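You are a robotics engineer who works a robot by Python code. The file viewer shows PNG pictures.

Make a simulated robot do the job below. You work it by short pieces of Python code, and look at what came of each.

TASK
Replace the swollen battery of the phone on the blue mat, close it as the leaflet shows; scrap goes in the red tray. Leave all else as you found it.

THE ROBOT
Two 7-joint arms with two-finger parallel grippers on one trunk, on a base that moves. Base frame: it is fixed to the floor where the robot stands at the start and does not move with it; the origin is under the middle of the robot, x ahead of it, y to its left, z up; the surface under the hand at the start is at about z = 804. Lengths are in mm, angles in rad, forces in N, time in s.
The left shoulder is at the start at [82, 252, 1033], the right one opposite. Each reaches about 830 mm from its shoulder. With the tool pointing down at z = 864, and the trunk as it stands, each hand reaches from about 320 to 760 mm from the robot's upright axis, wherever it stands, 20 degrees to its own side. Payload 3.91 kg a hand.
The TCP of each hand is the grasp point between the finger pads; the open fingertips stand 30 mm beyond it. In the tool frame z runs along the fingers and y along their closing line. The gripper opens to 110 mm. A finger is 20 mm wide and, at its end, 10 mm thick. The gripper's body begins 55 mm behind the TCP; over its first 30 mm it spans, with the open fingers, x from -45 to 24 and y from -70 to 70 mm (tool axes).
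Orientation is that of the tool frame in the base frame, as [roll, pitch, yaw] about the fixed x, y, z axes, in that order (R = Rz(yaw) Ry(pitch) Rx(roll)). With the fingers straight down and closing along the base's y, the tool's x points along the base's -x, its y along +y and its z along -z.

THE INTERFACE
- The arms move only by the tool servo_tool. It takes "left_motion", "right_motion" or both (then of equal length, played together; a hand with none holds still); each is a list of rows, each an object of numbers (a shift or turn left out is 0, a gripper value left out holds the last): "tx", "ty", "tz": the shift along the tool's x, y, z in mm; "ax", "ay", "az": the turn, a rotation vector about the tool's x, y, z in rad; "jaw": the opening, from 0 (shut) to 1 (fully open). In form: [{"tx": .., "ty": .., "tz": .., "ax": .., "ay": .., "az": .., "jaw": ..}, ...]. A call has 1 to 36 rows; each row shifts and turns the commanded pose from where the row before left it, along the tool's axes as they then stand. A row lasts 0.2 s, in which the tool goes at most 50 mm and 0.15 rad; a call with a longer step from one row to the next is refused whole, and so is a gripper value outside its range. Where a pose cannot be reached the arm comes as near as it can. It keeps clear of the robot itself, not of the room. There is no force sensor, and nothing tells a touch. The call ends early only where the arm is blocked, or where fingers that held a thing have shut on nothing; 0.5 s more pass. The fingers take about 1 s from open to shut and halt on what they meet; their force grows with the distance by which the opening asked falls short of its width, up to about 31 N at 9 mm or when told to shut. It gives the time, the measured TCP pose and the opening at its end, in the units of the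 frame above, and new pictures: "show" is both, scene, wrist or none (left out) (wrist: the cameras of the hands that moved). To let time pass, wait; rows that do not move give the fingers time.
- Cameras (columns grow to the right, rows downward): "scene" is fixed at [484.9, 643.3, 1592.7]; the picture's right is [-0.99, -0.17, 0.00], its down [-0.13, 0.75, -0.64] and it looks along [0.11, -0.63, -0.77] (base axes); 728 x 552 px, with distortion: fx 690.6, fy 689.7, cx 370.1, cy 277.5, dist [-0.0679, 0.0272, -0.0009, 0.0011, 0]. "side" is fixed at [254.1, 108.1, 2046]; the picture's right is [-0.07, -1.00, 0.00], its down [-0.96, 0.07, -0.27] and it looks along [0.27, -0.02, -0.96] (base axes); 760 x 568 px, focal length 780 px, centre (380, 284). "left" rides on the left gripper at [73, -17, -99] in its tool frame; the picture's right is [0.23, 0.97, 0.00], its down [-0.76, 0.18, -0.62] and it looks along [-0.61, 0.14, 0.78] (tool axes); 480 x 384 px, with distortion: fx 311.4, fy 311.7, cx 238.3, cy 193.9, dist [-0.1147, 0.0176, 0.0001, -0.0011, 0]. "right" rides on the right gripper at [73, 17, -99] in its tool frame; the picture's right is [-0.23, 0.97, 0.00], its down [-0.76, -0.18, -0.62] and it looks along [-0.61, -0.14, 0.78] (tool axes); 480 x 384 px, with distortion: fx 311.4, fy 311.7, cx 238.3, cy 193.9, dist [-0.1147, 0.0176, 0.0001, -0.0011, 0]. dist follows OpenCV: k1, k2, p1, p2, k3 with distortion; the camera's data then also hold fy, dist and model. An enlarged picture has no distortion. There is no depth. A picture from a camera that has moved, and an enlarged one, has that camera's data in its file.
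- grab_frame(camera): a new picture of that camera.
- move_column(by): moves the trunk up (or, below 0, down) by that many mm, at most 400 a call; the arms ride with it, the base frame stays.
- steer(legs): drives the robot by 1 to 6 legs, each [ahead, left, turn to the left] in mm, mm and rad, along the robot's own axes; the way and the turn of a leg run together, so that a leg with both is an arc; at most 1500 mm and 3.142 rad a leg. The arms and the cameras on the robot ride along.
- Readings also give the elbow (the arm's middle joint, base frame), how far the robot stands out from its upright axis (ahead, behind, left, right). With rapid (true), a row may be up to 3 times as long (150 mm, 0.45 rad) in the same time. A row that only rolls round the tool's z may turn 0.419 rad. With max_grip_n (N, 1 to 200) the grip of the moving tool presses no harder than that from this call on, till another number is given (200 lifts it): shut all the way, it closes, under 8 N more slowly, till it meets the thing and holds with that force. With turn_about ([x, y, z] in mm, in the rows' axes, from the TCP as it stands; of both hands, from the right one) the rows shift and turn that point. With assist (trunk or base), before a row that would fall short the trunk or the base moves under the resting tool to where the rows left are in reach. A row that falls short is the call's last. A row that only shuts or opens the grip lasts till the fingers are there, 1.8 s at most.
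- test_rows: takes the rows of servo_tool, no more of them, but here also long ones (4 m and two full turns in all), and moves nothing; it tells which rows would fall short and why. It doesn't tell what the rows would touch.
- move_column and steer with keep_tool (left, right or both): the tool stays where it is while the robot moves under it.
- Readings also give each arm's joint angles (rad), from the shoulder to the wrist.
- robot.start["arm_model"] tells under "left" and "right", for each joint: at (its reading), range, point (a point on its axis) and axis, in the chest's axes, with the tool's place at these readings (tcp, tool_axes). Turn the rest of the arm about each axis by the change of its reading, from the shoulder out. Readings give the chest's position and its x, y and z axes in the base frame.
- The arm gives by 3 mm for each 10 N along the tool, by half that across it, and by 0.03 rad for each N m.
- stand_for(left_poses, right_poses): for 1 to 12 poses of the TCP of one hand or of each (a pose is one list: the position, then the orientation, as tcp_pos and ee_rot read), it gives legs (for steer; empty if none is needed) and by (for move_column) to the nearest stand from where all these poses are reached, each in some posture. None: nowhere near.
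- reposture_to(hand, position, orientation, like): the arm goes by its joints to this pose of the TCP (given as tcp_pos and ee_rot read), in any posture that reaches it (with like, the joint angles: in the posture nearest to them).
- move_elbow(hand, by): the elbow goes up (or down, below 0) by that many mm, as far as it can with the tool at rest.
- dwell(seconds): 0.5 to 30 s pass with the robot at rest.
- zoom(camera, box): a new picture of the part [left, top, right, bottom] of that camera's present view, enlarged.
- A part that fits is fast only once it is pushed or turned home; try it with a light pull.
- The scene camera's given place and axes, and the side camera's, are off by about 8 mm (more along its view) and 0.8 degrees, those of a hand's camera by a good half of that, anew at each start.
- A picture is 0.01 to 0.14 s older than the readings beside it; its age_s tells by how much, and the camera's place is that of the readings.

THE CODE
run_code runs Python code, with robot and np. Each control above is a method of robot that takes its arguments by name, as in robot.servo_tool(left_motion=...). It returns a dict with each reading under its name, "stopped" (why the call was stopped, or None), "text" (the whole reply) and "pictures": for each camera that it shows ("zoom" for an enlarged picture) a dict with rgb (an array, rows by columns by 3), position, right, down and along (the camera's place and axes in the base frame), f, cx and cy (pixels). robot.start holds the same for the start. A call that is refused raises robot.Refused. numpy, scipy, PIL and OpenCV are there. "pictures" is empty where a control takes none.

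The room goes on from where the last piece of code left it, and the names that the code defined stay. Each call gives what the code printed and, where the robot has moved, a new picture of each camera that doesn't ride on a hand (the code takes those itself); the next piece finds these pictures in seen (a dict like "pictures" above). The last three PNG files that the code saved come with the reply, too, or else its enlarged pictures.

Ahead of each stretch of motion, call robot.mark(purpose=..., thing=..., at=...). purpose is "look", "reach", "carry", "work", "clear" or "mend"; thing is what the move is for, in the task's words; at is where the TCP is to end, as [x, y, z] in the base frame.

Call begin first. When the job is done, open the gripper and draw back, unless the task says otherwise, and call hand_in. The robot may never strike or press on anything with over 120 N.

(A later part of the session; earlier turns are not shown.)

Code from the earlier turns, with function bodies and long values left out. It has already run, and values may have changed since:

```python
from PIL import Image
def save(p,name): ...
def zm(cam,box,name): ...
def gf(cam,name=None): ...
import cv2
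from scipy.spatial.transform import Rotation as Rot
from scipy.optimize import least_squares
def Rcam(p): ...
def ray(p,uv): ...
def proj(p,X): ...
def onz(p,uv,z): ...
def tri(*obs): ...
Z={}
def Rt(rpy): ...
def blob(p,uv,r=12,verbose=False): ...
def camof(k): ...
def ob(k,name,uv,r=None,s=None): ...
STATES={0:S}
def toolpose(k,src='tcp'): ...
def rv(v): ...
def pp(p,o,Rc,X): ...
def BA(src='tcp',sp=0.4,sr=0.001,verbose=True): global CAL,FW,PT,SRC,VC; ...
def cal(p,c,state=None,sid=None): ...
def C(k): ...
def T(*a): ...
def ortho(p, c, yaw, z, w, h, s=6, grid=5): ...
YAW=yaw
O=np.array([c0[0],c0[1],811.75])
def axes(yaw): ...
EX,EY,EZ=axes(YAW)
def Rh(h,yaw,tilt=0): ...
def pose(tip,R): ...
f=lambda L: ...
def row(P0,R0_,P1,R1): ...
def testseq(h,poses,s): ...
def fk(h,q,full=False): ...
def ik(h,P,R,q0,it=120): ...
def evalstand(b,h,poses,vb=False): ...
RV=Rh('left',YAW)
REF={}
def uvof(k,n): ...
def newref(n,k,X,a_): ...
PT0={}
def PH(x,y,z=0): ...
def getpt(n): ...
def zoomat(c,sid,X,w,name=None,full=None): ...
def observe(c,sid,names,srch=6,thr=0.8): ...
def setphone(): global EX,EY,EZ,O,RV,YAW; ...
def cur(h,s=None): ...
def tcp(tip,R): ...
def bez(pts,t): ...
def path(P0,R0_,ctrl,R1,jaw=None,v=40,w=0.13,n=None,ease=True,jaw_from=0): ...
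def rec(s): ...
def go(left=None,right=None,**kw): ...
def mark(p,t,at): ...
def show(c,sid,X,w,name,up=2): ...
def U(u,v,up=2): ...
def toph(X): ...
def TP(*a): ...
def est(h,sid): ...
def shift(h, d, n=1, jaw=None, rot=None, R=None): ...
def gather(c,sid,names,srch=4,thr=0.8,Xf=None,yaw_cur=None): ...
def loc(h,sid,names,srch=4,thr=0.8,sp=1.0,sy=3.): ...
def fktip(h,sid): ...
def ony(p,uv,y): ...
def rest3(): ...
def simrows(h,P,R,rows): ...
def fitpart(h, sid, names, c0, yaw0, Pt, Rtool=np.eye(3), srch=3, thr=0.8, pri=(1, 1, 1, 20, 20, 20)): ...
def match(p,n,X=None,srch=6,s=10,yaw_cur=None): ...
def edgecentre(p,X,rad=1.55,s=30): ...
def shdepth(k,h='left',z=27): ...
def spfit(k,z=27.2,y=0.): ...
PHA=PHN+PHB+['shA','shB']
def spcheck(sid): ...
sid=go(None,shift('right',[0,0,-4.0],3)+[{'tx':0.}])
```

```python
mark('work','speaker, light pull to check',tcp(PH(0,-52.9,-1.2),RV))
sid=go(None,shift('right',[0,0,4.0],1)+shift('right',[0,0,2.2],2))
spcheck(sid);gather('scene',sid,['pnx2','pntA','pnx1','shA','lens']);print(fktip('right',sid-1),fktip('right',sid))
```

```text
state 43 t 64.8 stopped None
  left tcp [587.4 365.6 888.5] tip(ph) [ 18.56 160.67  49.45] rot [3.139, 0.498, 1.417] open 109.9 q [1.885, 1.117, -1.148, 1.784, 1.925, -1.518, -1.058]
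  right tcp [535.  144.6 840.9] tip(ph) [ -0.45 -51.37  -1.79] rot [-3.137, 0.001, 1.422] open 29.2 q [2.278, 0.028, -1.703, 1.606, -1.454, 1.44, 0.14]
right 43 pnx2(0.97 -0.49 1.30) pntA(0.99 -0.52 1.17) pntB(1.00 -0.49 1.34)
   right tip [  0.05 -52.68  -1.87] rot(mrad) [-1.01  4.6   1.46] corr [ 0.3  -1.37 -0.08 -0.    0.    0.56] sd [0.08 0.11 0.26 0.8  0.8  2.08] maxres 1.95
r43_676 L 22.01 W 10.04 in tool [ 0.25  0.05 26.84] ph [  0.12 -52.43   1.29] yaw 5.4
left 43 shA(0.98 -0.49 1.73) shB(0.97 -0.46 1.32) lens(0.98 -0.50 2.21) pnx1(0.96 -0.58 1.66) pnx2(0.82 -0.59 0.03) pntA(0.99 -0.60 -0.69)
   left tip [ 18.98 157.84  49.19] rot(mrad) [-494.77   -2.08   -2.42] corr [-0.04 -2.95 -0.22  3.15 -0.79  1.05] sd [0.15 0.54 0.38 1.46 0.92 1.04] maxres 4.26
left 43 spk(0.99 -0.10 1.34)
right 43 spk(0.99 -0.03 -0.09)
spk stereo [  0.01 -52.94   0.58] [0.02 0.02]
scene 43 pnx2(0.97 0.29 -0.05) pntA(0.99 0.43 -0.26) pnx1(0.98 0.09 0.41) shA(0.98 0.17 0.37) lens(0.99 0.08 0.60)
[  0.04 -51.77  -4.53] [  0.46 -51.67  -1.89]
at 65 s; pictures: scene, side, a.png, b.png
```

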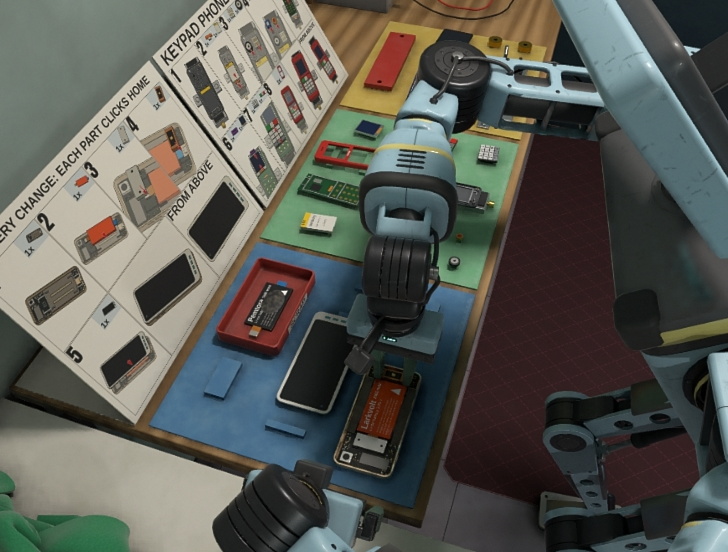

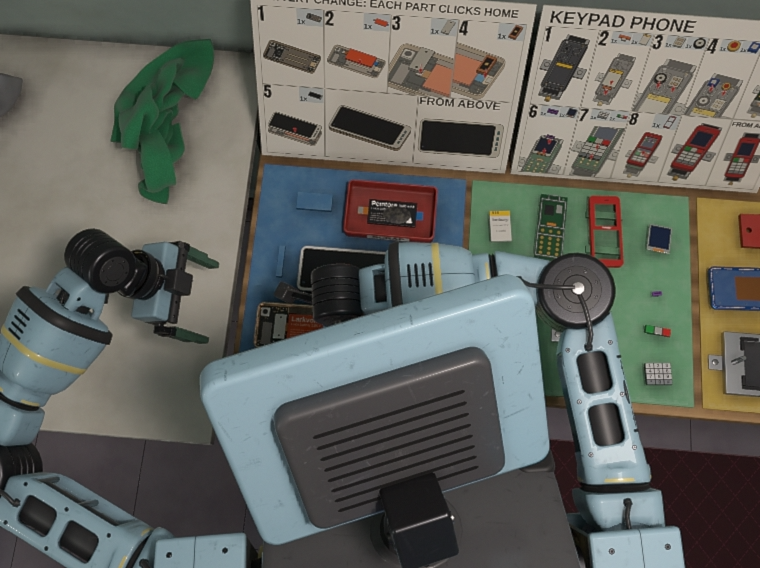

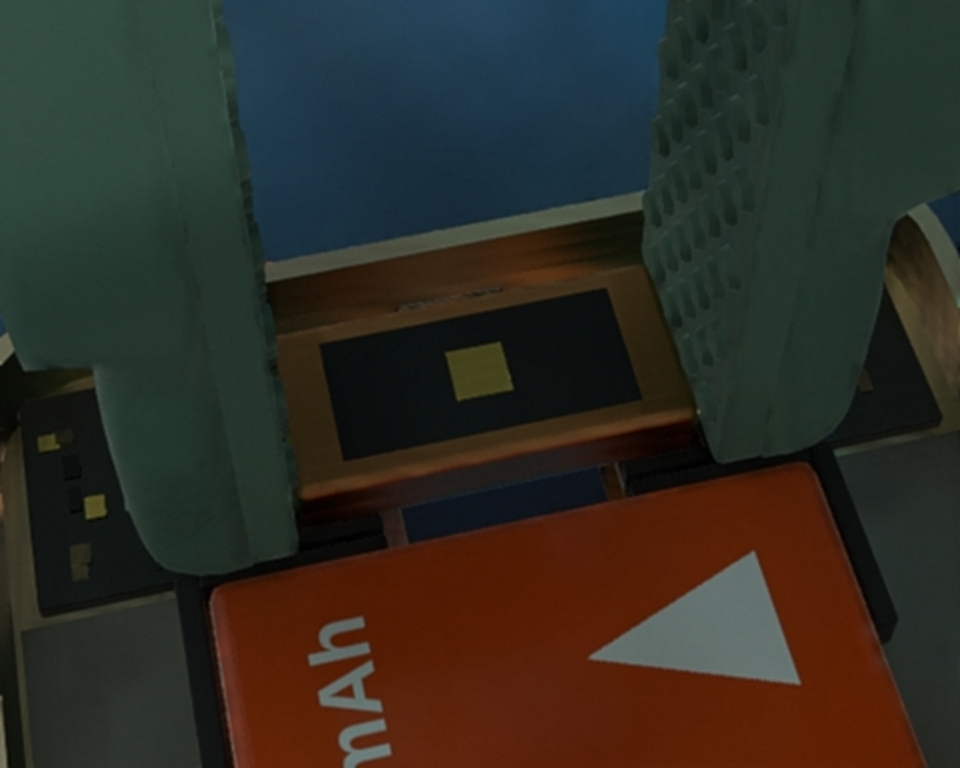

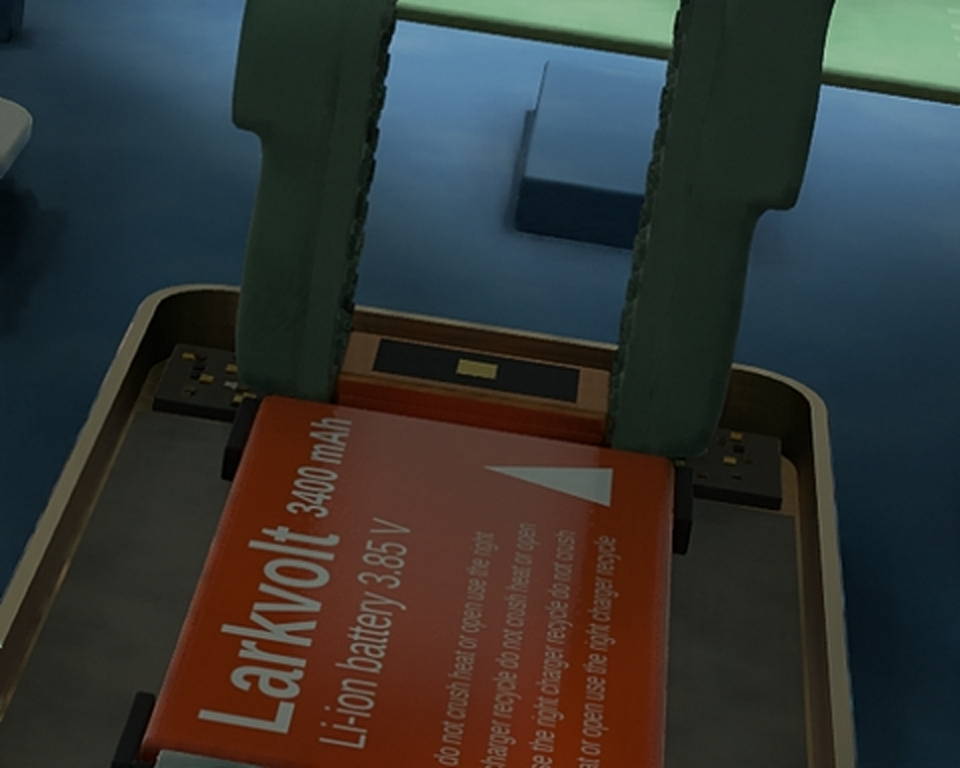

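```python
mark('clear','speaker',tcp(PH(0,-52.9,-3),RV))
sid=go(None,shift('right',[0,0,-2.3],1)+[{'tx':0.},{'jaw':34/110}])
k=(PT['key0']+PT['key3'])/2;YS=-0.1583;CS=k+axes(YS)[1]*71.2;print(CS)
def ends(p,c,yaw,z):
    ex,ey,_=axes(yaw)
    return np.hstack([ortho(p,c+s_*74*ey,yaw,z,20,84,10) for s_ in(1,-1)])
Image.fromarray(np.hstack([ends(C(kk),PH(0,13),YAW,O[2]+0.75) for kk in('side_ph','scene_ph')])).save('a.png')
Image.fromarray(np.hstack([ends(C(kk),CS,YS,CS[2]+0.07) for kk in('side_scr','scene_scr')])).save('b.png')
loc('left',sid,['dot','key0','key3'],srch=6,thr=0.7)
kc=show('left',sid,CS+axes(YS)[1]*70-20*EX,110,'c.png')
```

```text
state 44 t 65.7 stopped None
  left tcp [587.4 365.6 888.5] tip(ph) [ 18.56 160.67  49.45] rot [3.139, 0.498, 1.417] open 109.9 q [1.885, 1.117, -1.148, 1.784, 1.925, -1.518, -1.058]
  right tcp [536.2 144.5 839.7] tip(ph) [  0.87 -51.38  -2.99] rot [-3.141, 0.004, 1.422] open 34.2 q [2.276, 0.026, -1.707, 1.606, -1.459, 1.438, 0.143]
[635.45 134.58 814.63]
left 44 dot(0.93 -0.97 2.44) key0(0.97 -1.70 3.49) key3(0.96 -1.30 3.66)
   left tip [ 18.7  159.97  50.26] rot(mrad) [-498.43   -2.15   -1.35] corr [ 0.01 -0.7   0.8  -0.44 -0.05  2.08] sd [0.26 0.67 0.36 0.69 0.79 0.95] maxres 0.66
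at 66 s; pictures: scene, side, a.png, b.png, c.png
```

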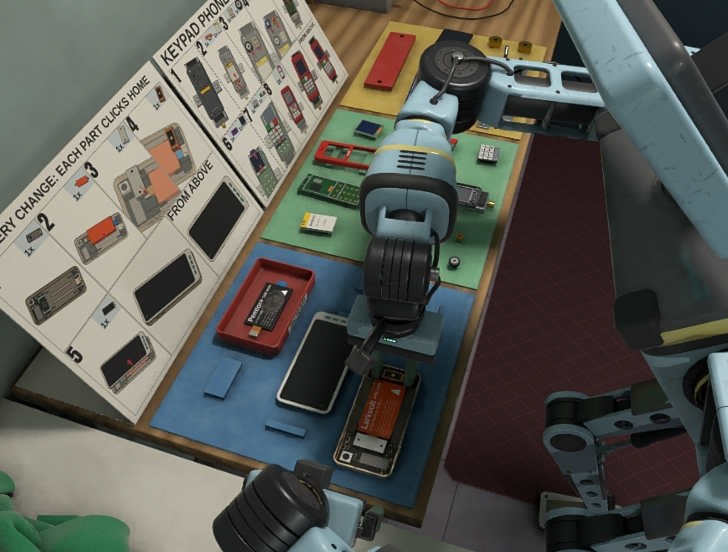

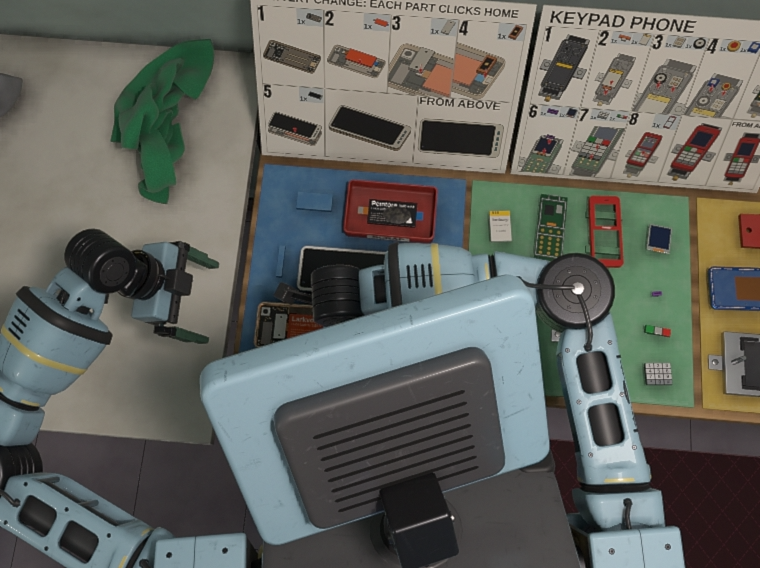

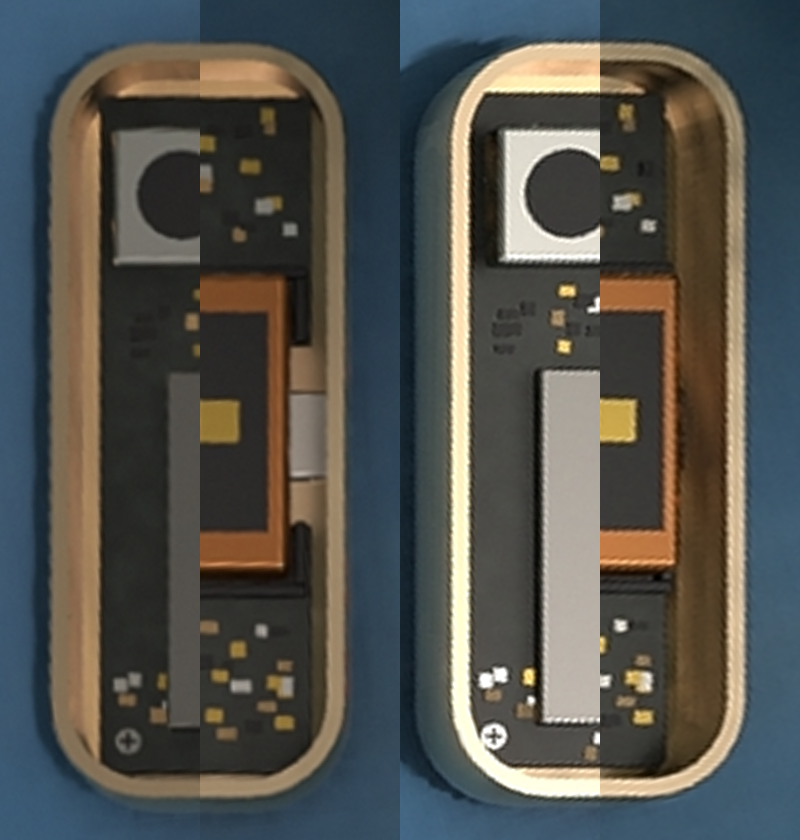

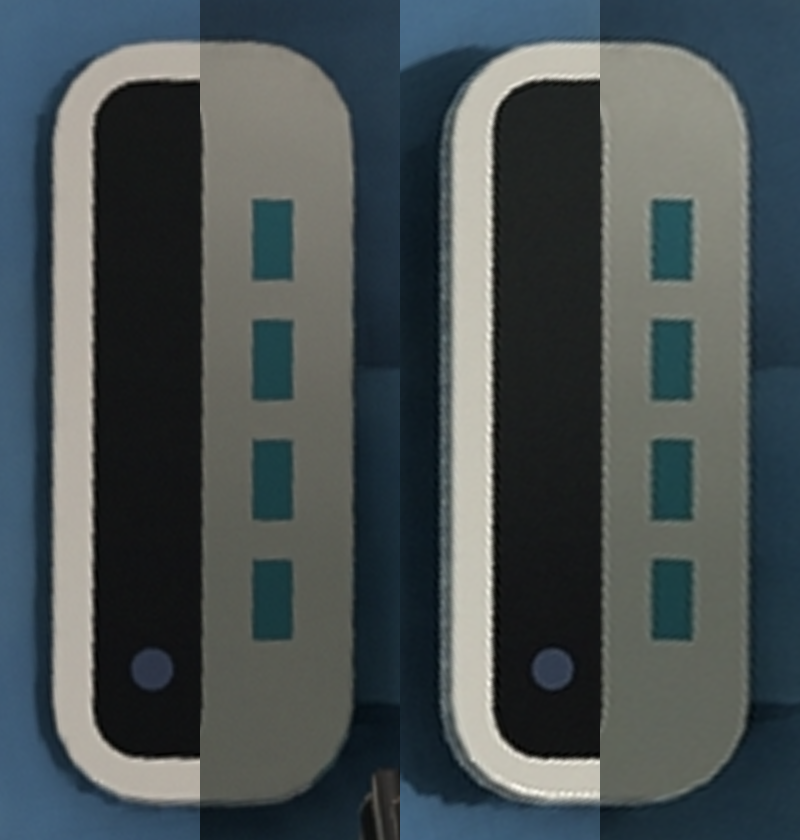

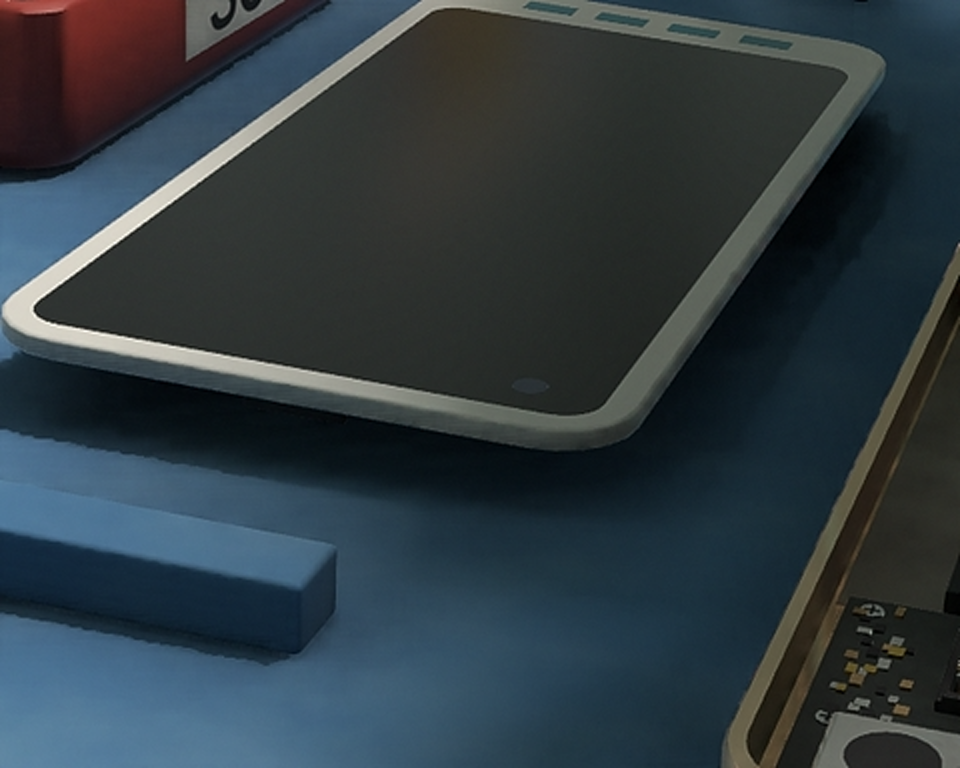

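```python
PHA=PHA+['spk']
loc('right',sid,['key0','key1','key2','key3'])
P,R=est('right',sid);P1=P+[0,0,12];RS=Rh('left',YS);tg=tcp(CS-[0,0,1.2],RS);t1=tg+[0,0,9]
rows=path(P,R,[P1],R,n=1)+path(P1,R,[P1+[0,0,14],t1+[0,0,16],t1],RS,jaw=86,v=26,jaw_from=0.17)+path(t1,RS,[tg],RS,n=2)
mark('reach','screen',tg)
sid=go(None,rows)
SCN=['key0','key1','key2','key3','dot']
loc('right',sid,SCN);P,R=est('right',sid);print('screen in tool',R.T@(CS-P))
out=gather('scene',sid,PHA)
gf('right','a.png');show('scene',sid,PH(0,13,0),150,'b.png');loc('left',sid,['dot','key0','key3'],srch=6,thr=0.7);kc=show('left',sid,CS,130,'c.png')
```

```text
right 44 key0(0.99 -0.18 1.62) key1(0.98 -0.10 1.58) key2(0.98 -0.08 1.59) key3(0.99 0.04 1.64)
   right tip [  0.54 -52.27  -2.4 ] rot(mrad) [-4.1   0.48  0.83] corr [-0.46 -0.83  0.59 -0.11 -0.1  -0.07] sd [0.2  0.4  0.27 0.8  0.77 2.22] maxres 0.56
state 45 t 67.8 stopped None
  left tcp [587.4 365.4 888.5] tip(ph) [ 18.59 160.48  49.45] rot [3.139, 0.498, 1.417] open 109.9 q [1.885, 1.117, -1.148, 1.784, 1.925, -1.518, -1.058]
  right tcp [634.8 132.7 842.8] tip(ph) [ 99.98 -48.07   0.11] rot [-3.136, -0.005, 1.406] open 86.2 q [2.239, -0.023, -1.691, 1.21, -1.45, 1.482, -0.185]
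right 45 key0(0.97 -0.40 0.02) key1(0.98 -0.24 0.08) key2(0.93 -0.07 0.13) key3(0.96 0.09 0.17) dot(0.98 0.15 -1.20)
   right tip [100.27 -46.82   1.27] rot(mrad) [  4.89   5.77 -14.41] corr [ 0.48  1.2   1.16 -0.12  0.24  0.67] sd [0.05 0.06 0.08 0.8  0.79 0.56] maxres 1.07
screen in tool [ 0.56  0.23 29.33]
scene 45 bF(0.94 0.60 0.37) bN(0.97 0.58 0.29) scrN(0.94 0.43 0.20) scrF(0.87 0.49 0.26) tF(0.90 0.40 0.42) tN(0.95 0.39 0.31) tM(0.92 0.35 0.31) lens(0.99 0.36 0.36) pnx1(0.98 0.36 0.48) pnx2(0.98 0.54 0.46) pnx3(0.91 0.34 0.44) pntA(1.00 0.65 0.30) pntB(1.00 0.77 0.50) shA(0.99 0.43 0.28) shB(0.98 0.45 0.26) spk(0.99 0.55 0.24)
left 45 dot(0.98 -1.02 2.40) key0(0.96 -1.67 3.43) key3(0.94 -1.23 3.60)
   left tip [ 18.86 159.86  50.27] rot(mrad) [-498.39   -2.     -1.92] corr [ 0.15 -0.64  0.81 -0.4  -0.05  1.51] sd [0.26 0.66 0.36 0.69 0.79 0.96] maxres 0.76
at 68 s; pictures: scene, side, a.png, b.png, c.png
```

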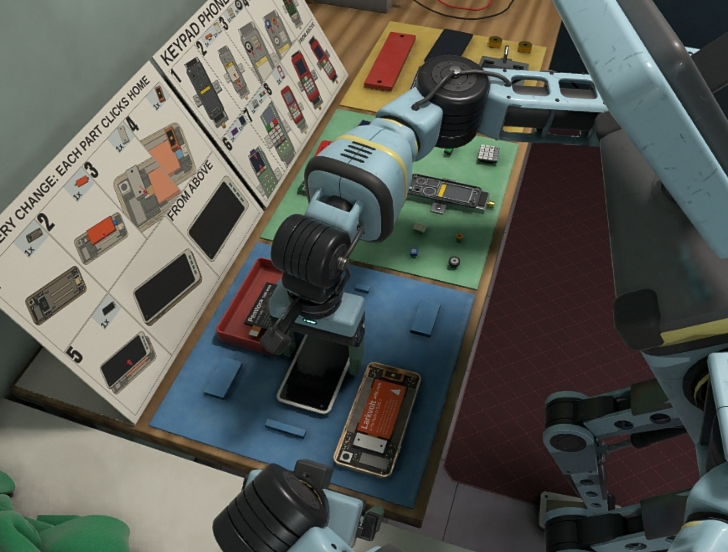

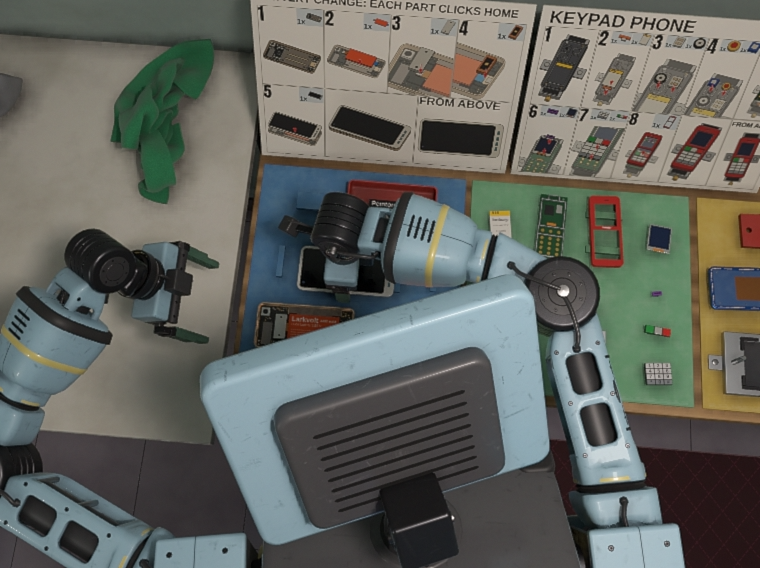

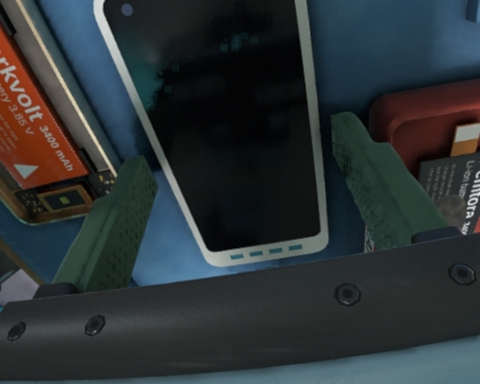

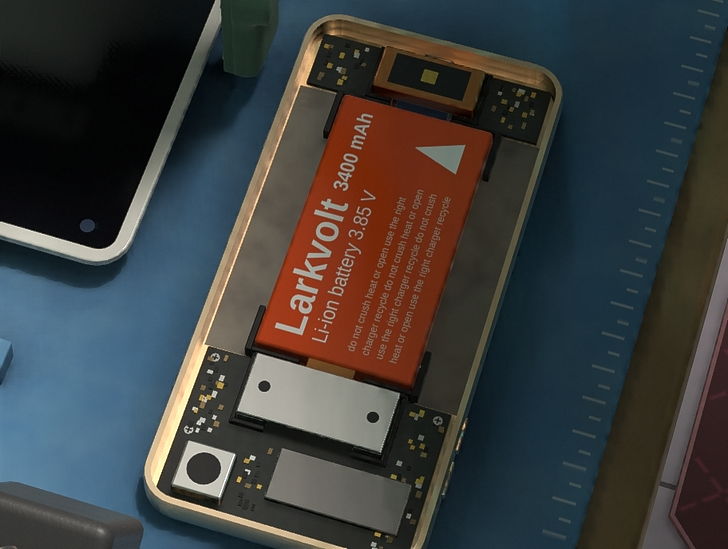

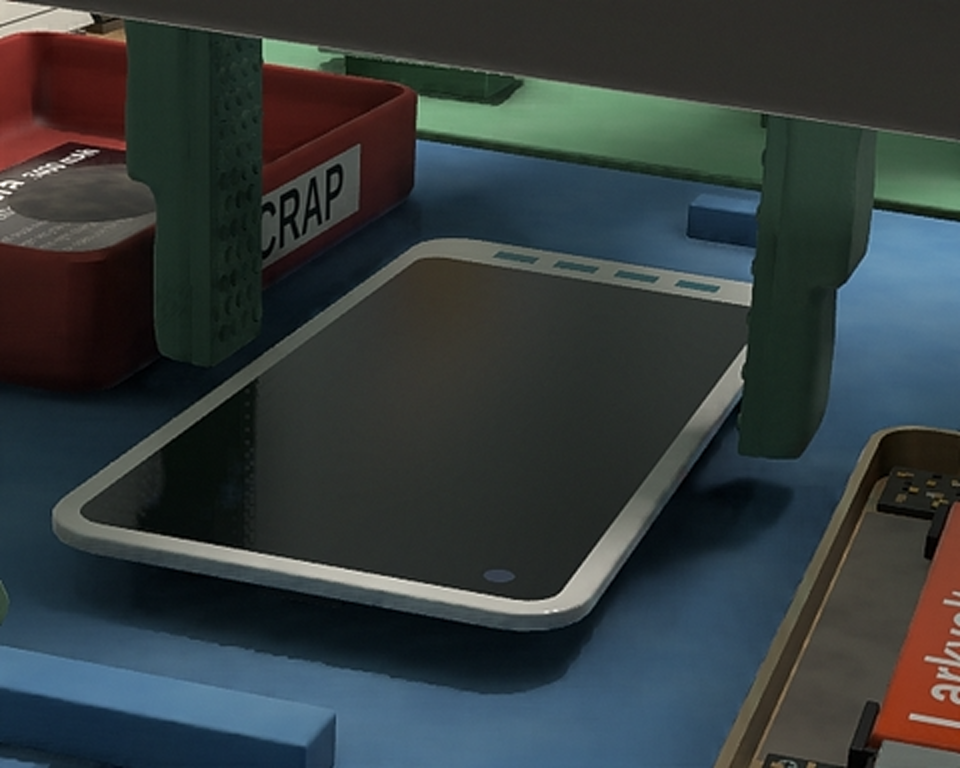

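```python
DPH=np.array([0.5,0.3]);DYAW=0.0016
sid=go(None,shift('right',[0,0.2,-1.3],1))
loc('right',sid,SCN);P,R=est('right',sid);print('screen in tool',R.T@(CS-P))
loc('left',sid,['dot','key0','key3'],srch=6,thr=0.7)
ex,ey,_=axes(YS);kc=show('left',sid,CS+ey*78.7,80,'c.png')
def vface(p,c,ex,w,h,s=20):
    uu,vv=np.meshgrid((np.arange(w*s)-w*s/2)/s,(np.arange(h*s)-h*s/2)/s);X=c-uu[...,None]*ex-vv[...,None]*EZ
    uv=pp(p,p['position'],Rcam(p),X).astype(np.float32);return cv2.remap(p['rgb'],uv[...,0],uv[...,1],cv2.INTER_CUBIC)
im=vface(C(kc),CS+ey*78.7+[0,0,0.1],ex,30,12);print(np.round(im.mean((1,2))[80:200:4]))
```

```text
state 46 t 68.2 stopped None
  left tcp [587.3 365.4 888.5] tip(ph) [ 18.49 160.46  49.45] rot [3.139, 0.498, 1.417] open 109.9 q [1.885, 1.117, -1.148, 1.784, 1.925, -1.518, -1.058]
  right tcp [636.6 133.6 840.7] tip(ph) [101.65 -46.97  -1.99] rot [-3.137, -0.003, 1.408] open 86.2 q [2.238, -0.023, -1.693, 1.21, -1.45, 1.48, -0.185]
right 46 key0(0.98 1.23 1.78) key1(0.98 1.46 1.77) key2(0.92 1.71 1.81) key3(0.96 1.93 1.85) dot(0.99 1.91 -0.37)
   right tip [100.39 -46.54  -0.1 ] rot(mrad) [  2.86   4.76 -13.27] corr [-1.18  0.63  1.89 -0.14  0.21 -0.18] sd [0.05 0.05 0.08 0.8  0.79 0.56] maxres 1.07
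screen in tool [ 0.28  0.11 27.96]
left 46 dot(0.98 -1.10 2.35) key0(0.96 -1.75 3.39) key3(0.95 -1.32 3.56)
   left tip [ 18.85 159.9   50.27] rot(mrad) [-498.41   -2.     -1.95] corr [ 0.24 -0.59  0.81 -0.42 -0.06  1.47] sd [0.26 0.66 0.36 0.69 0.79 0.96] maxres 0.72
[ 37. 148. 191. 176. 178. 179. 180. 181. 182. 180. 168. 147. 111.  81.  75.  74.  73.  73.  72.  70.  70.  68.  69.  54.  12.   8.  11.  11.  11.
  12.]
at 68 s; pictures: scene, side, c.png
```

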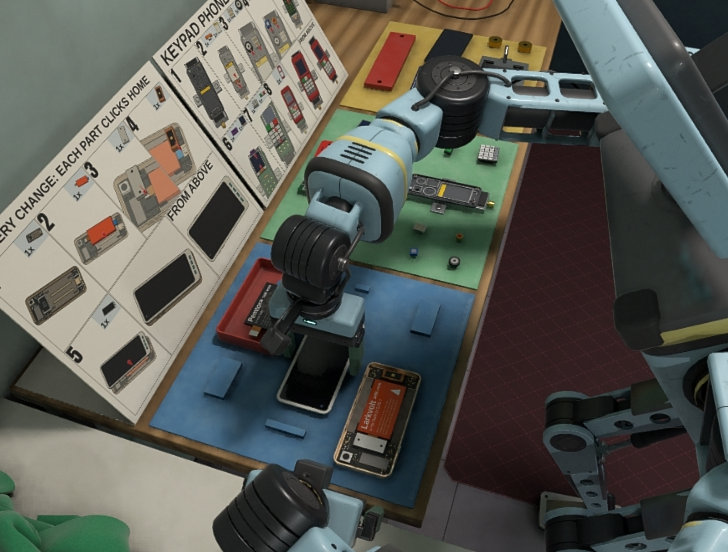

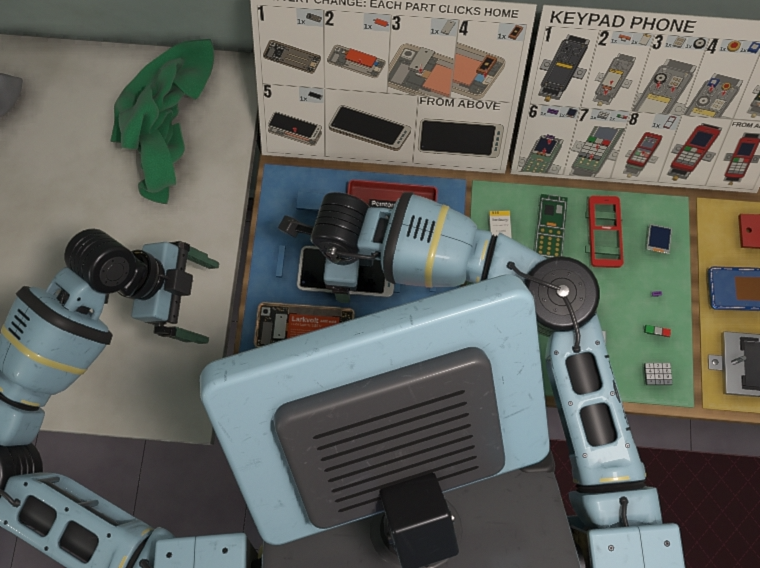

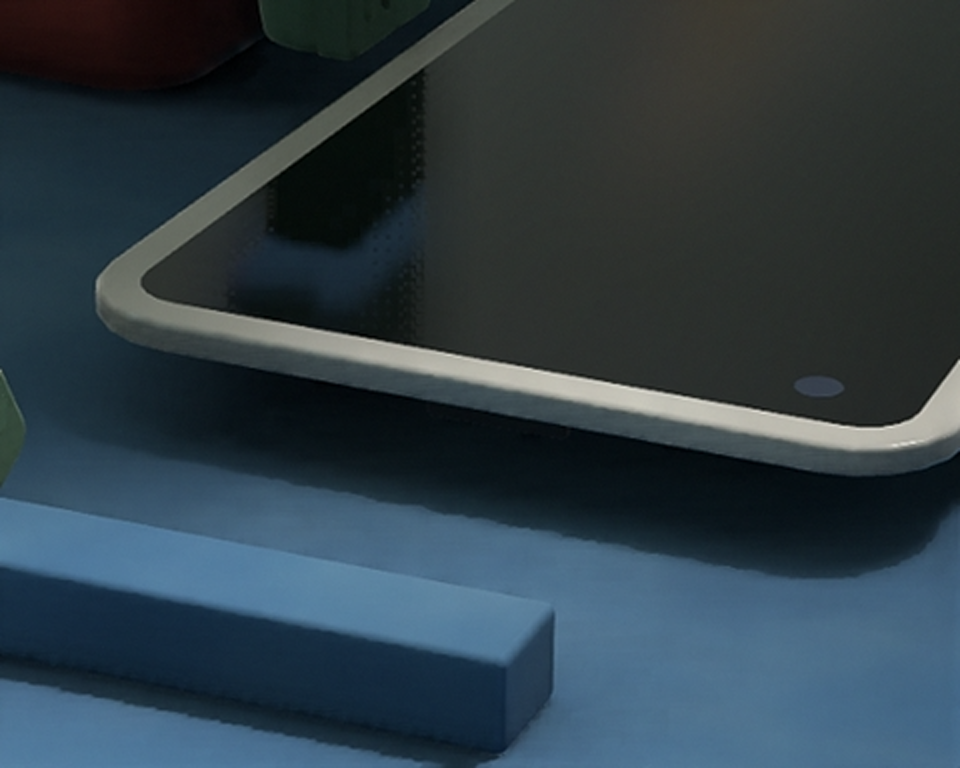

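```python
sid0=sid
sid=go(None,[{'jaw':0.}],max_grip_n=22)
c,Rp=fitpart('right',sid,SCN,CS,YS,[0.3,0,28.0])
if 73<STATES[sid]['right_opening']<77:
    P,R=est('right',sid0);RG=Rh('left',YAW+DYAW);tg=tcp(PH(DPH[0],13.2+DPH[1]-0.3,5.5),RG);P1=P+[0,0,7]
    rows=path(P,R,[P1],R,n=2)+path(P1,R,[P1+[0,0,10],tg+[0,0,16],tg],RG,v=22)
    t=robot.test_rows(right_motion=rows)['text'];print(t)
    if 'every row' in t:
        mark('carry','screen, onto the phone',tcp(PH(0.5,13.2,1.3),RG))
        sid=go(None,rows)
        c,Rp=fitpart('right',sid,SCN,CS,YS,[0.3,0,28.0])
        gf('right','a.png');kb=show('scene',sid,PH(0,13,0),150,'b.png');kc=show('left',sid,PH(0,40,0),160,'c.png')
```

```text
state 47 t 69.0 stopped None
  left tcp [587.4 365.5 888.5] tip(ph) [ 18.57 160.57  49.45] rot [3.139, 0.498, 1.417] open 109.9 q [1.885, 1.117, -1.148, 1.784, 1.925, -1.518, -1.058]
  right tcp [634.8 134.3 841.5] tip(ph) [ 99.77 -46.55  -1.19] rot [-3.137, -0.003, 1.408] open 75.0 q [2.238, -0.021, -1.693, 1.215, -1.452, 1.48, -0.182]
right 47 key0(0.98 0.12 -1.00) key1(0.97 0.06 -0.97) key2(0.92 -0.00 -0.95) key3(0.96 -0.04 -0.85) dot(0.99 -0.51 0.23)
   part centre(ph) [ 99.57 -45.9    1.3 ] rot(ph,mrad) [-5.43 -3.54 -7.39] in tool [ 0.65 -0.22 27.51] sd [ 0.28  0.1   0.76 11.71  3.42  4.18] maxres 1.04
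every row is in reach
state 48 t 71.2 stopped None
  left tcp [587.5 365.4 888.6] tip(ph) [ 18.69 160.49  49.55] rot [3.139, 0.498, 1.417] open 109.9 q [1.888, 1.117, -1.147, 1.785, 1.927, -1.522, -1.056]
  right tcp [544.8 209.3 845.4] tip(ph) [-0.38 14.22  2.71] rot [-3.138, -0.004, 1.426] open 75.0 q [2.278, -0.175, -1.693, 1.34, -1.424, 1.456, 0.073]
right 48 key0(0.97 0.16 -0.99) key1(0.98 0.04 -0.96) key2(0.98 -0.08 -0.96) key3(0.98 -0.10 -0.86) dot(0.98 -0.49 0.23)
   part centre(ph) [-0.6  14.86  5.18] rot(ph,mrad) [-4.71 -3.58 10.35] in tool [ 0.65 -0.23 27.53] sd [ 0.28  0.1   0.76 11.65  3.52  4.14] maxres 0.5
at 71 s; pictures: scene, side, a.png, b.png, c.png
```

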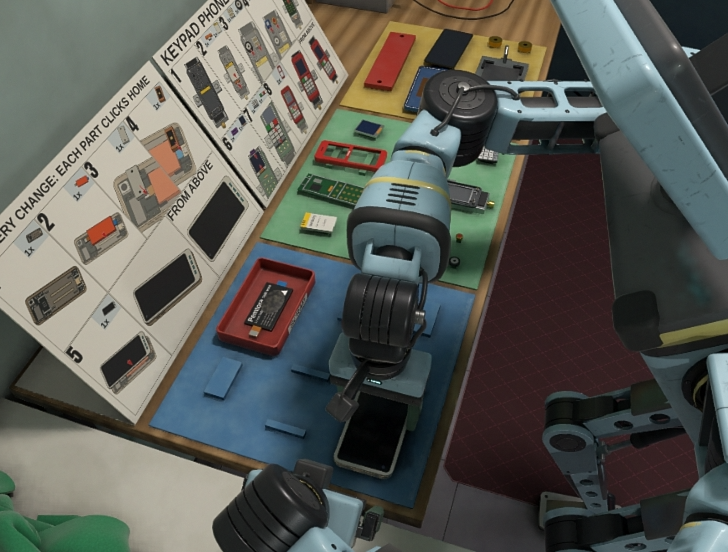

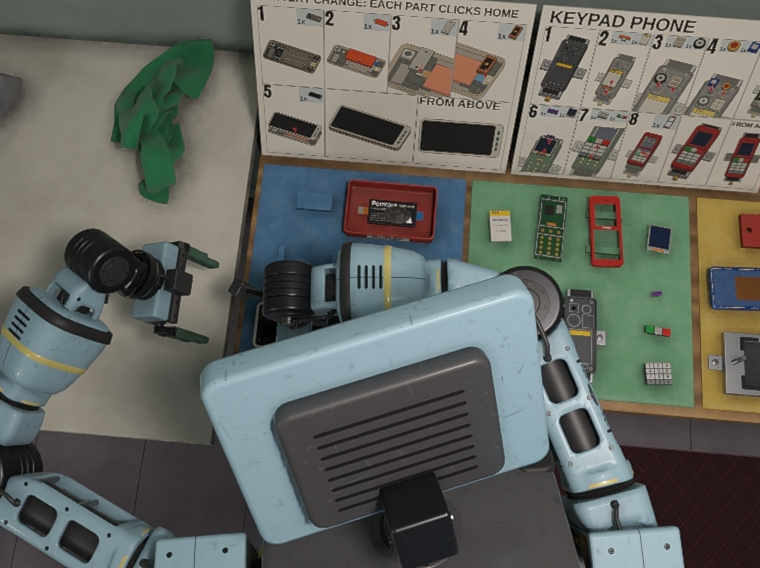

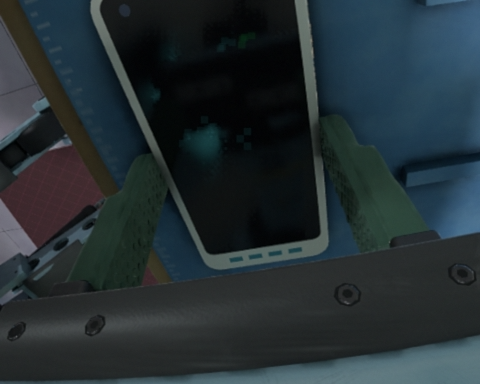

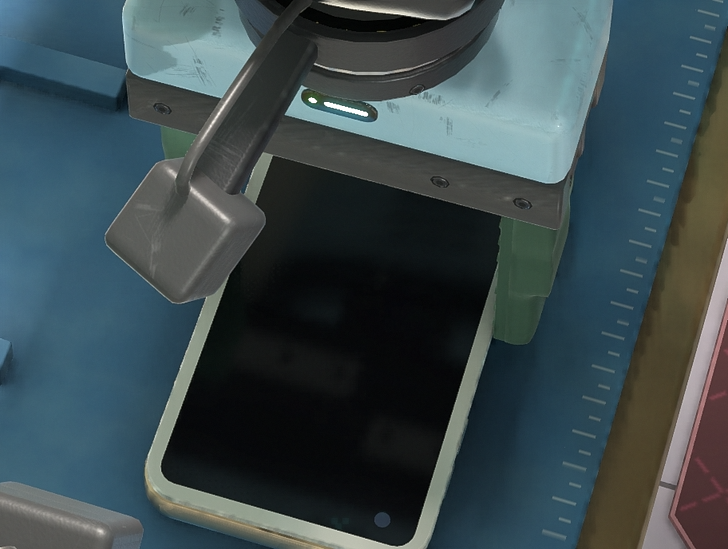

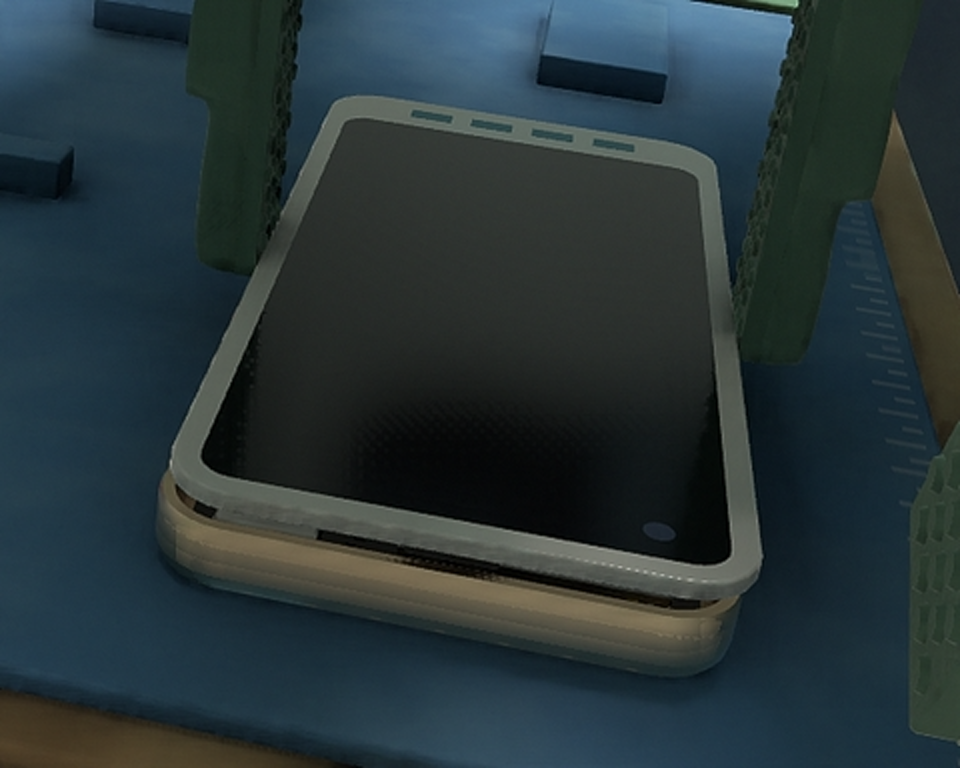

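```python
ex,ey,_=axes(YS);ZS=814.75
for n,(a_,b_) in dict(cTF=(32,72.6),cTN=(-32,72.6),cBF=(32,-62.4),cBN=(-32,-62.4)).items():
    X=CS+a_*ex+b_*ey;X[2]=ZS;REF[n]=('side_scr',proj(C('side_scr'),X)[0],4.0);PT0[n]=X
SCA=SCN+['cTF','cTN','cBF','cBN']
k46=[k for k in Z if k.startswith('l46_')][-1];k45=[k for k in Z if k.startswith('l45_')][-1]
for n,k,uv,z in (('wBar',k46,(520,650),811.7),('wR3',k45,(700,208),811.4),('wTr',k45,(320,205),818)):
    REF[n]=(k,np.array(U(*uv)),6.);PT0[n]=onz(C(k),U(*uv),z)
def screenpose(sid,cg,yg):
    loc('left',sid,['wBar','wR3','wTr'],srch=6,thr=0.9,sp=0.7)
    Rz0=rv([0,0,YS]);c0=CS*[1,1,0]+[0,0,ZS];mod={n:Rz0.T@(getpt(n)-c0) for n in SCA};Rg=rv([0,0,yg]);out=[]
    for c in('scene','side','left'): out+=gather(c,sid,SCA,srch=4,thr=0.9,Xf=lambda n:cg+Rg@mod[n],yaw_cur=YAW+yg-YS)
    cams={o[0]:C(o[0]) for o in out};rc={k:Rcam(c) for k,c in cams.items()}
    def res(v): return np.concatenate([(pp(Z[k],cams[k]['position'],rc[k],cg+v[:3]+rv(v[3:]/1000)@Rg@mod[n])-uv)/0.6 for k,n,uv,_,_ in out]+[v/np.array([3,3,3,15,15,20.])])
    sol=least_squares(res,np.zeros(6),loss='cauchy',f_scale=2);v=sol.x;c=cg+v[:3];Rp=rv(v[3:]/1000)@Rg
    print('SCREEN centre(ph)',toph(c),'rot',Rot.from_matrix(rv([0,0,YAW]).T@Rp).as_rotvec()*1000,'sd',np.sqrt(np.diag(np.linalg.inv(sol.jac.T@sol.jac))),'\nres',np.round(sol.fun[:-6],1))
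    return c,Rp
c,Rp=screenpose(sid,PH(0,14,6.5),YAW+0.008)
show('side',sid,PH(0,70,0),100,'a.png');show('scene',sid,PH(0,60,0),110,'b.png')
```

```text
left 48 wBar(0.94 -0.91 1.92) wTr(0.99 -1.90 3.49)
   left tip [ 18.89 159.94  50.36] rot(mrad) [-498.38   -2.08   -1.88] corr [ 0.09 -0.56  0.8  -0.4  -0.12  1.57] sd [0.2  0.51 0.34 0.7  0.79 0.78] maxres 0.18
scene 48 dot(0.90 -0.59 0.39) cTF(0.95 -0.44 0.36) cTN(0.99 -0.69 0.37)
side 48 dot(0.98 -0.56 0.41) cTF(0.91 -0.88 0.98) cTN(1.00 -0.60 0.39)
left 48 key0(0.95 -0.58 -1.00) key1(0.96 -0.63 -0.98) key2(0.96 -0.70 -1.04) key3(0.97 -0.72 -0.81) dot(0.91 -0.59 -0.17) cTF(0.96 -0.48 0.09) cTN(0.99 -0.78 -0.04) cBF(1.00 -0.50 -0.61) cBN(1.00 -0.85 -0.81)
SCREEN centre(ph) [-0.63 14.46  6.89] rot [-1.42  0.93  7.85] sd [0.03 0.08 0.06 0.59 1.44 0.48] 
res [ 0.  -0.5  1.1  0.3 -0.8 -0.5 -0.8 -0.1  3.6 -2.  -1.  -0.4  0.1 -0.4  0.1 -0.3  0.2 -0.3 -0.1  0.4 -1.3 -1.1 -1.1  0.1  1.   0.1 -0.4  0.4  0.6
  0.4]
at 71 s; pictures: a.png, b.png
```

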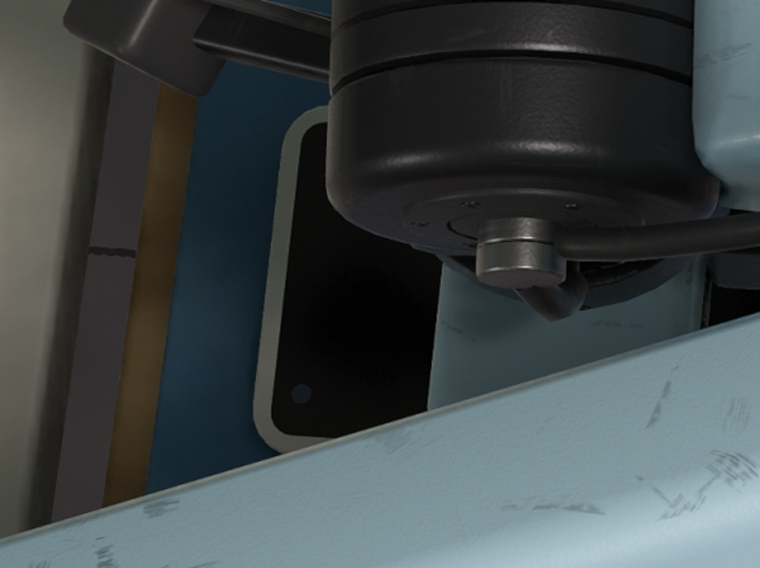

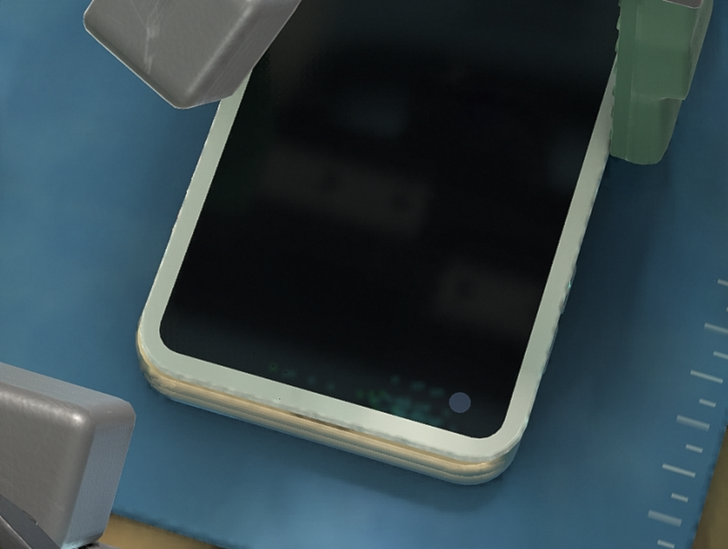

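```python
sid=go(None,shift('right',[1.0,-0.85,-1.0],2,rot=[0,0,-0.0055]))
c,Rp=screenpose(sid,PH(0.5,13.5,5.9),YAW+0.002)
kc=show('left',sid,PH(0,40,0),160,'c.png')
```

```text
state 49 t 72.1 stopped None
  left tcp [587.3 365.7 888.4] tip(ph) [ 18.45 160.76  49.35] rot [3.139, 0.498, 1.417] open 109.9 q [1.888, 1.117, -1.147, 1.785, 1.927, -1.522, -1.056]
  right tcp [544.9 207.8 844.8] tip(ph) [ 0.19 12.69  2.11] rot [3.137, -0.002, 1.419] open 75.0 q [2.279, -0.169, -1.696, 1.347, -1.429, 1.454, 0.082]
left 49 wBar(0.93 -0.99 2.20) wTr(0.99 -1.98 3.65)
   left tip [ 18.68 159.99  50.21] rot(mrad) [-498.27   -2.09   -1.67] corr [ 0.09 -0.78  0.85 -0.28 -0.09  1.77] sd [0.2  0.53 0.35 0.69 0.79 0.78] maxres 0.24
scene 49 dot(0.92 0.25 0.20) cTF(0.97 0.43 0.14) cTN(0.99 0.15 0.18)
side 49 dot(0.98 0.27 0.14) cTN(1.00 0.19 0.12)
left 49 key0(0.94 0.26 -2.91) key1(0.95 0.11 -2.81) key2(0.95 0.06 -2.61) key3(0.96 -0.04 -2.42) dot(0.96 0.46 0.09) cTF(0.97 0.59 0.14) cTN(0.99 0.32 0.28) cBF(0.99 0.34 -2.49) cBN(1.00 -0.16 -2.09)
SCREEN centre(ph) [ 0.71 13.63  6.39] rot [-6.97 -1.34  0.33] sd [0.04 0.07 0.05 0.58 1.46 0.51] 
res [-0.6 -0.3  1.  -0.4 -1.6 -0.2 -0.1 -0.4 -0.3 -1.  -0.  -0.5  0.3 -0.4 -0.1 -0.1 -0.1  0.3 -1.7 -1.2 -3.5  0.1  0.5  0.1  0.1  0.2  0.3  0.5]
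at 72 s; pictures: scene, side, c.png
```

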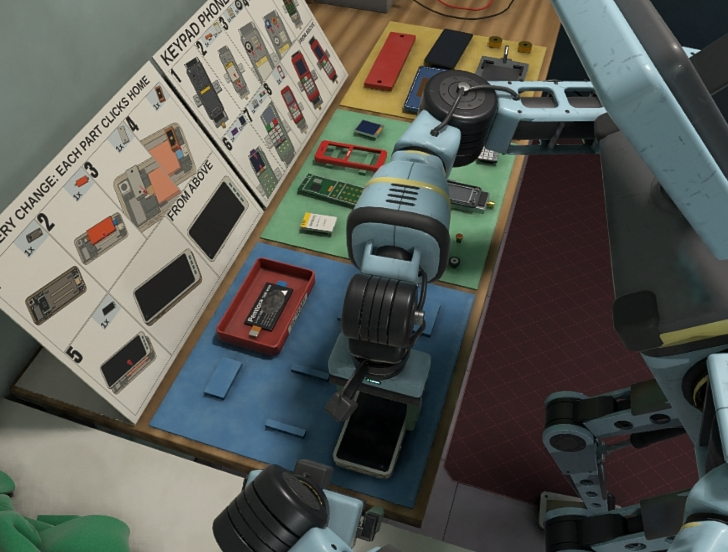

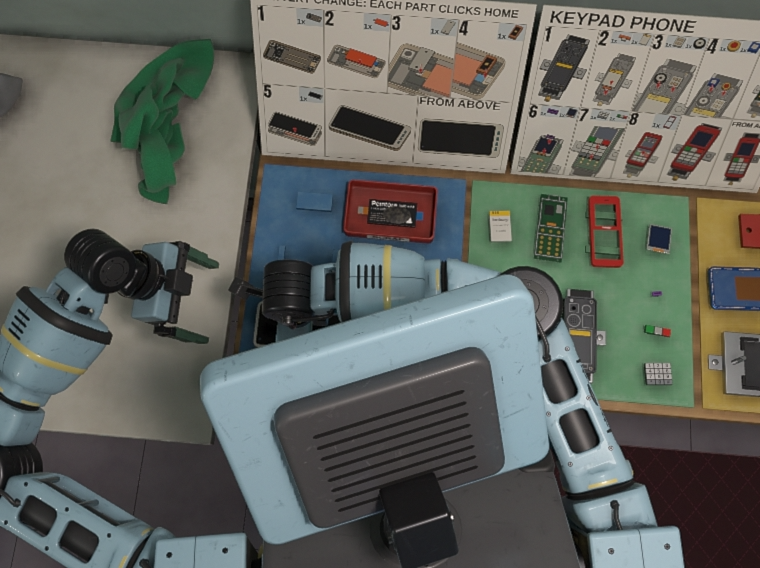

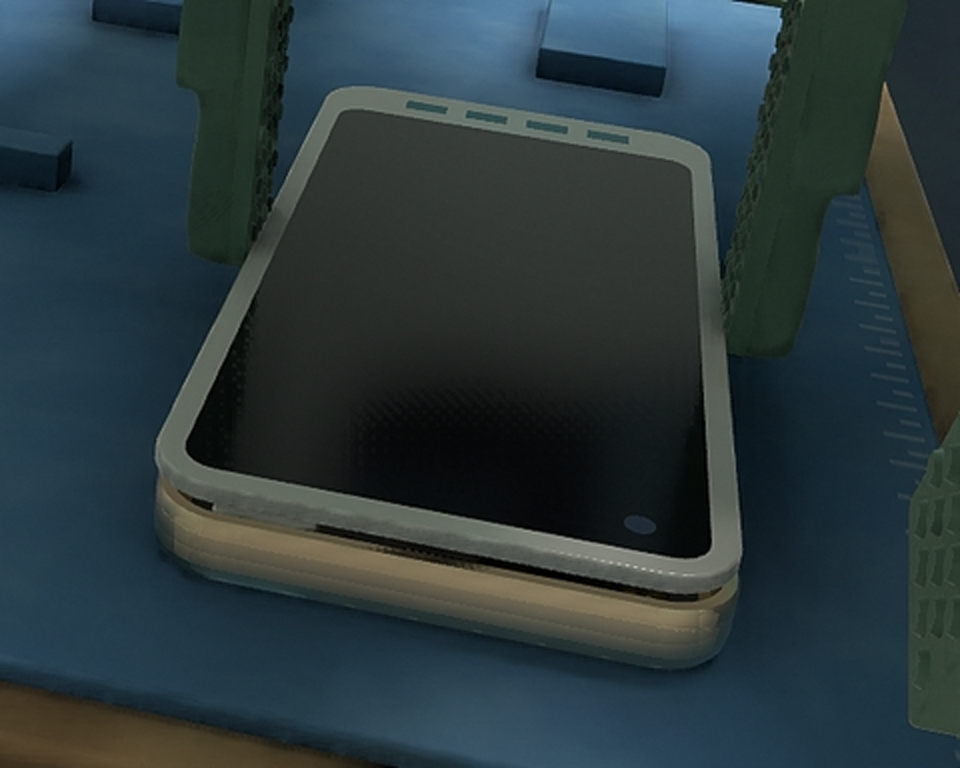

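```python
sid=go(None,shift('right',[-0.15,-0.15,-2.9],3,rot=[0.003,0,0]))
c,Rp=screenpose(sid,PH(0.5,13.5,3.8),YAW+0.002)
kc=show('left',sid,PH(0,40,0),160,'c.png')
```

```text
state 50 t 72.8 stopped None
  left tcp [587.3 365.4 888.6] tip(ph) [ 18.49 160.46  49.55] rot [3.139, 0.498, 1.417] open 109.9 q [1.888, 1.117, -1.147, 1.785, 1.927, -1.522, -1.056]
  right tcp [545.4 207.7 844.1] tip(ph) [ 0.64 12.7   1.41] rot [3.139, -0.003, 1.421] open 75.0 q [2.276, -0.171, -1.698, 1.346, -1.431, 1.452, 0.08]
left 50 wBar(0.94 -0.98 1.90) wTr(0.99 -1.89 3.22)
   left tip [ 18.79 159.84  50.31] rot(mrad) [-498.27   -2.06   -1.79] corr [ 0.18 -0.65  0.76 -0.28 -0.1   1.65] sd [0.2  0.52 0.34 0.68 0.79 0.78] maxres 0.21
scene 50 dot(0.92 0.27 -0.73) cTF(0.98 0.49 -0.83) cTN(0.99 0.17 -0.77)
side 50 dot(0.98 0.23 -0.49) cTF(0.94 0.23 0.03) cTN(1.00 0.18 -0.50)
left 50 key0(0.95 0.35 -3.70) key1(0.95 0.20 -3.41) key2(0.96 0.13 -3.23) key3(0.96 0.10 -2.96) dot(0.93 0.12 -1.73) cTF(0.97 0.56 -2.02) cTN(0.99 -0.09 -1.47) cBF(1.00 0.50 -3.55) cBN(1.00 -0.08 -2.60)
SCREEN centre(ph) [ 0.68 13.05  4.72] rot [-1.39 -5.6   2.27] sd [0.04 0.08 0.06 0.62 1.47 0.5 ] 
res [ 0.3 -0.3  1.3 -0.2 -0.5 -0.  -1.  -0.5  2.3 -1.1 -1.  -0.8  0.1 -0.4  0.4 -0.1  0.1 -0.1 -0.4  0.  -1.3 -1.2 -1.9 -0.1  1.2  0.4 -0.2  0.3  0.6
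  0.4]
at 73 s; pictures: scene, side, c.png
```

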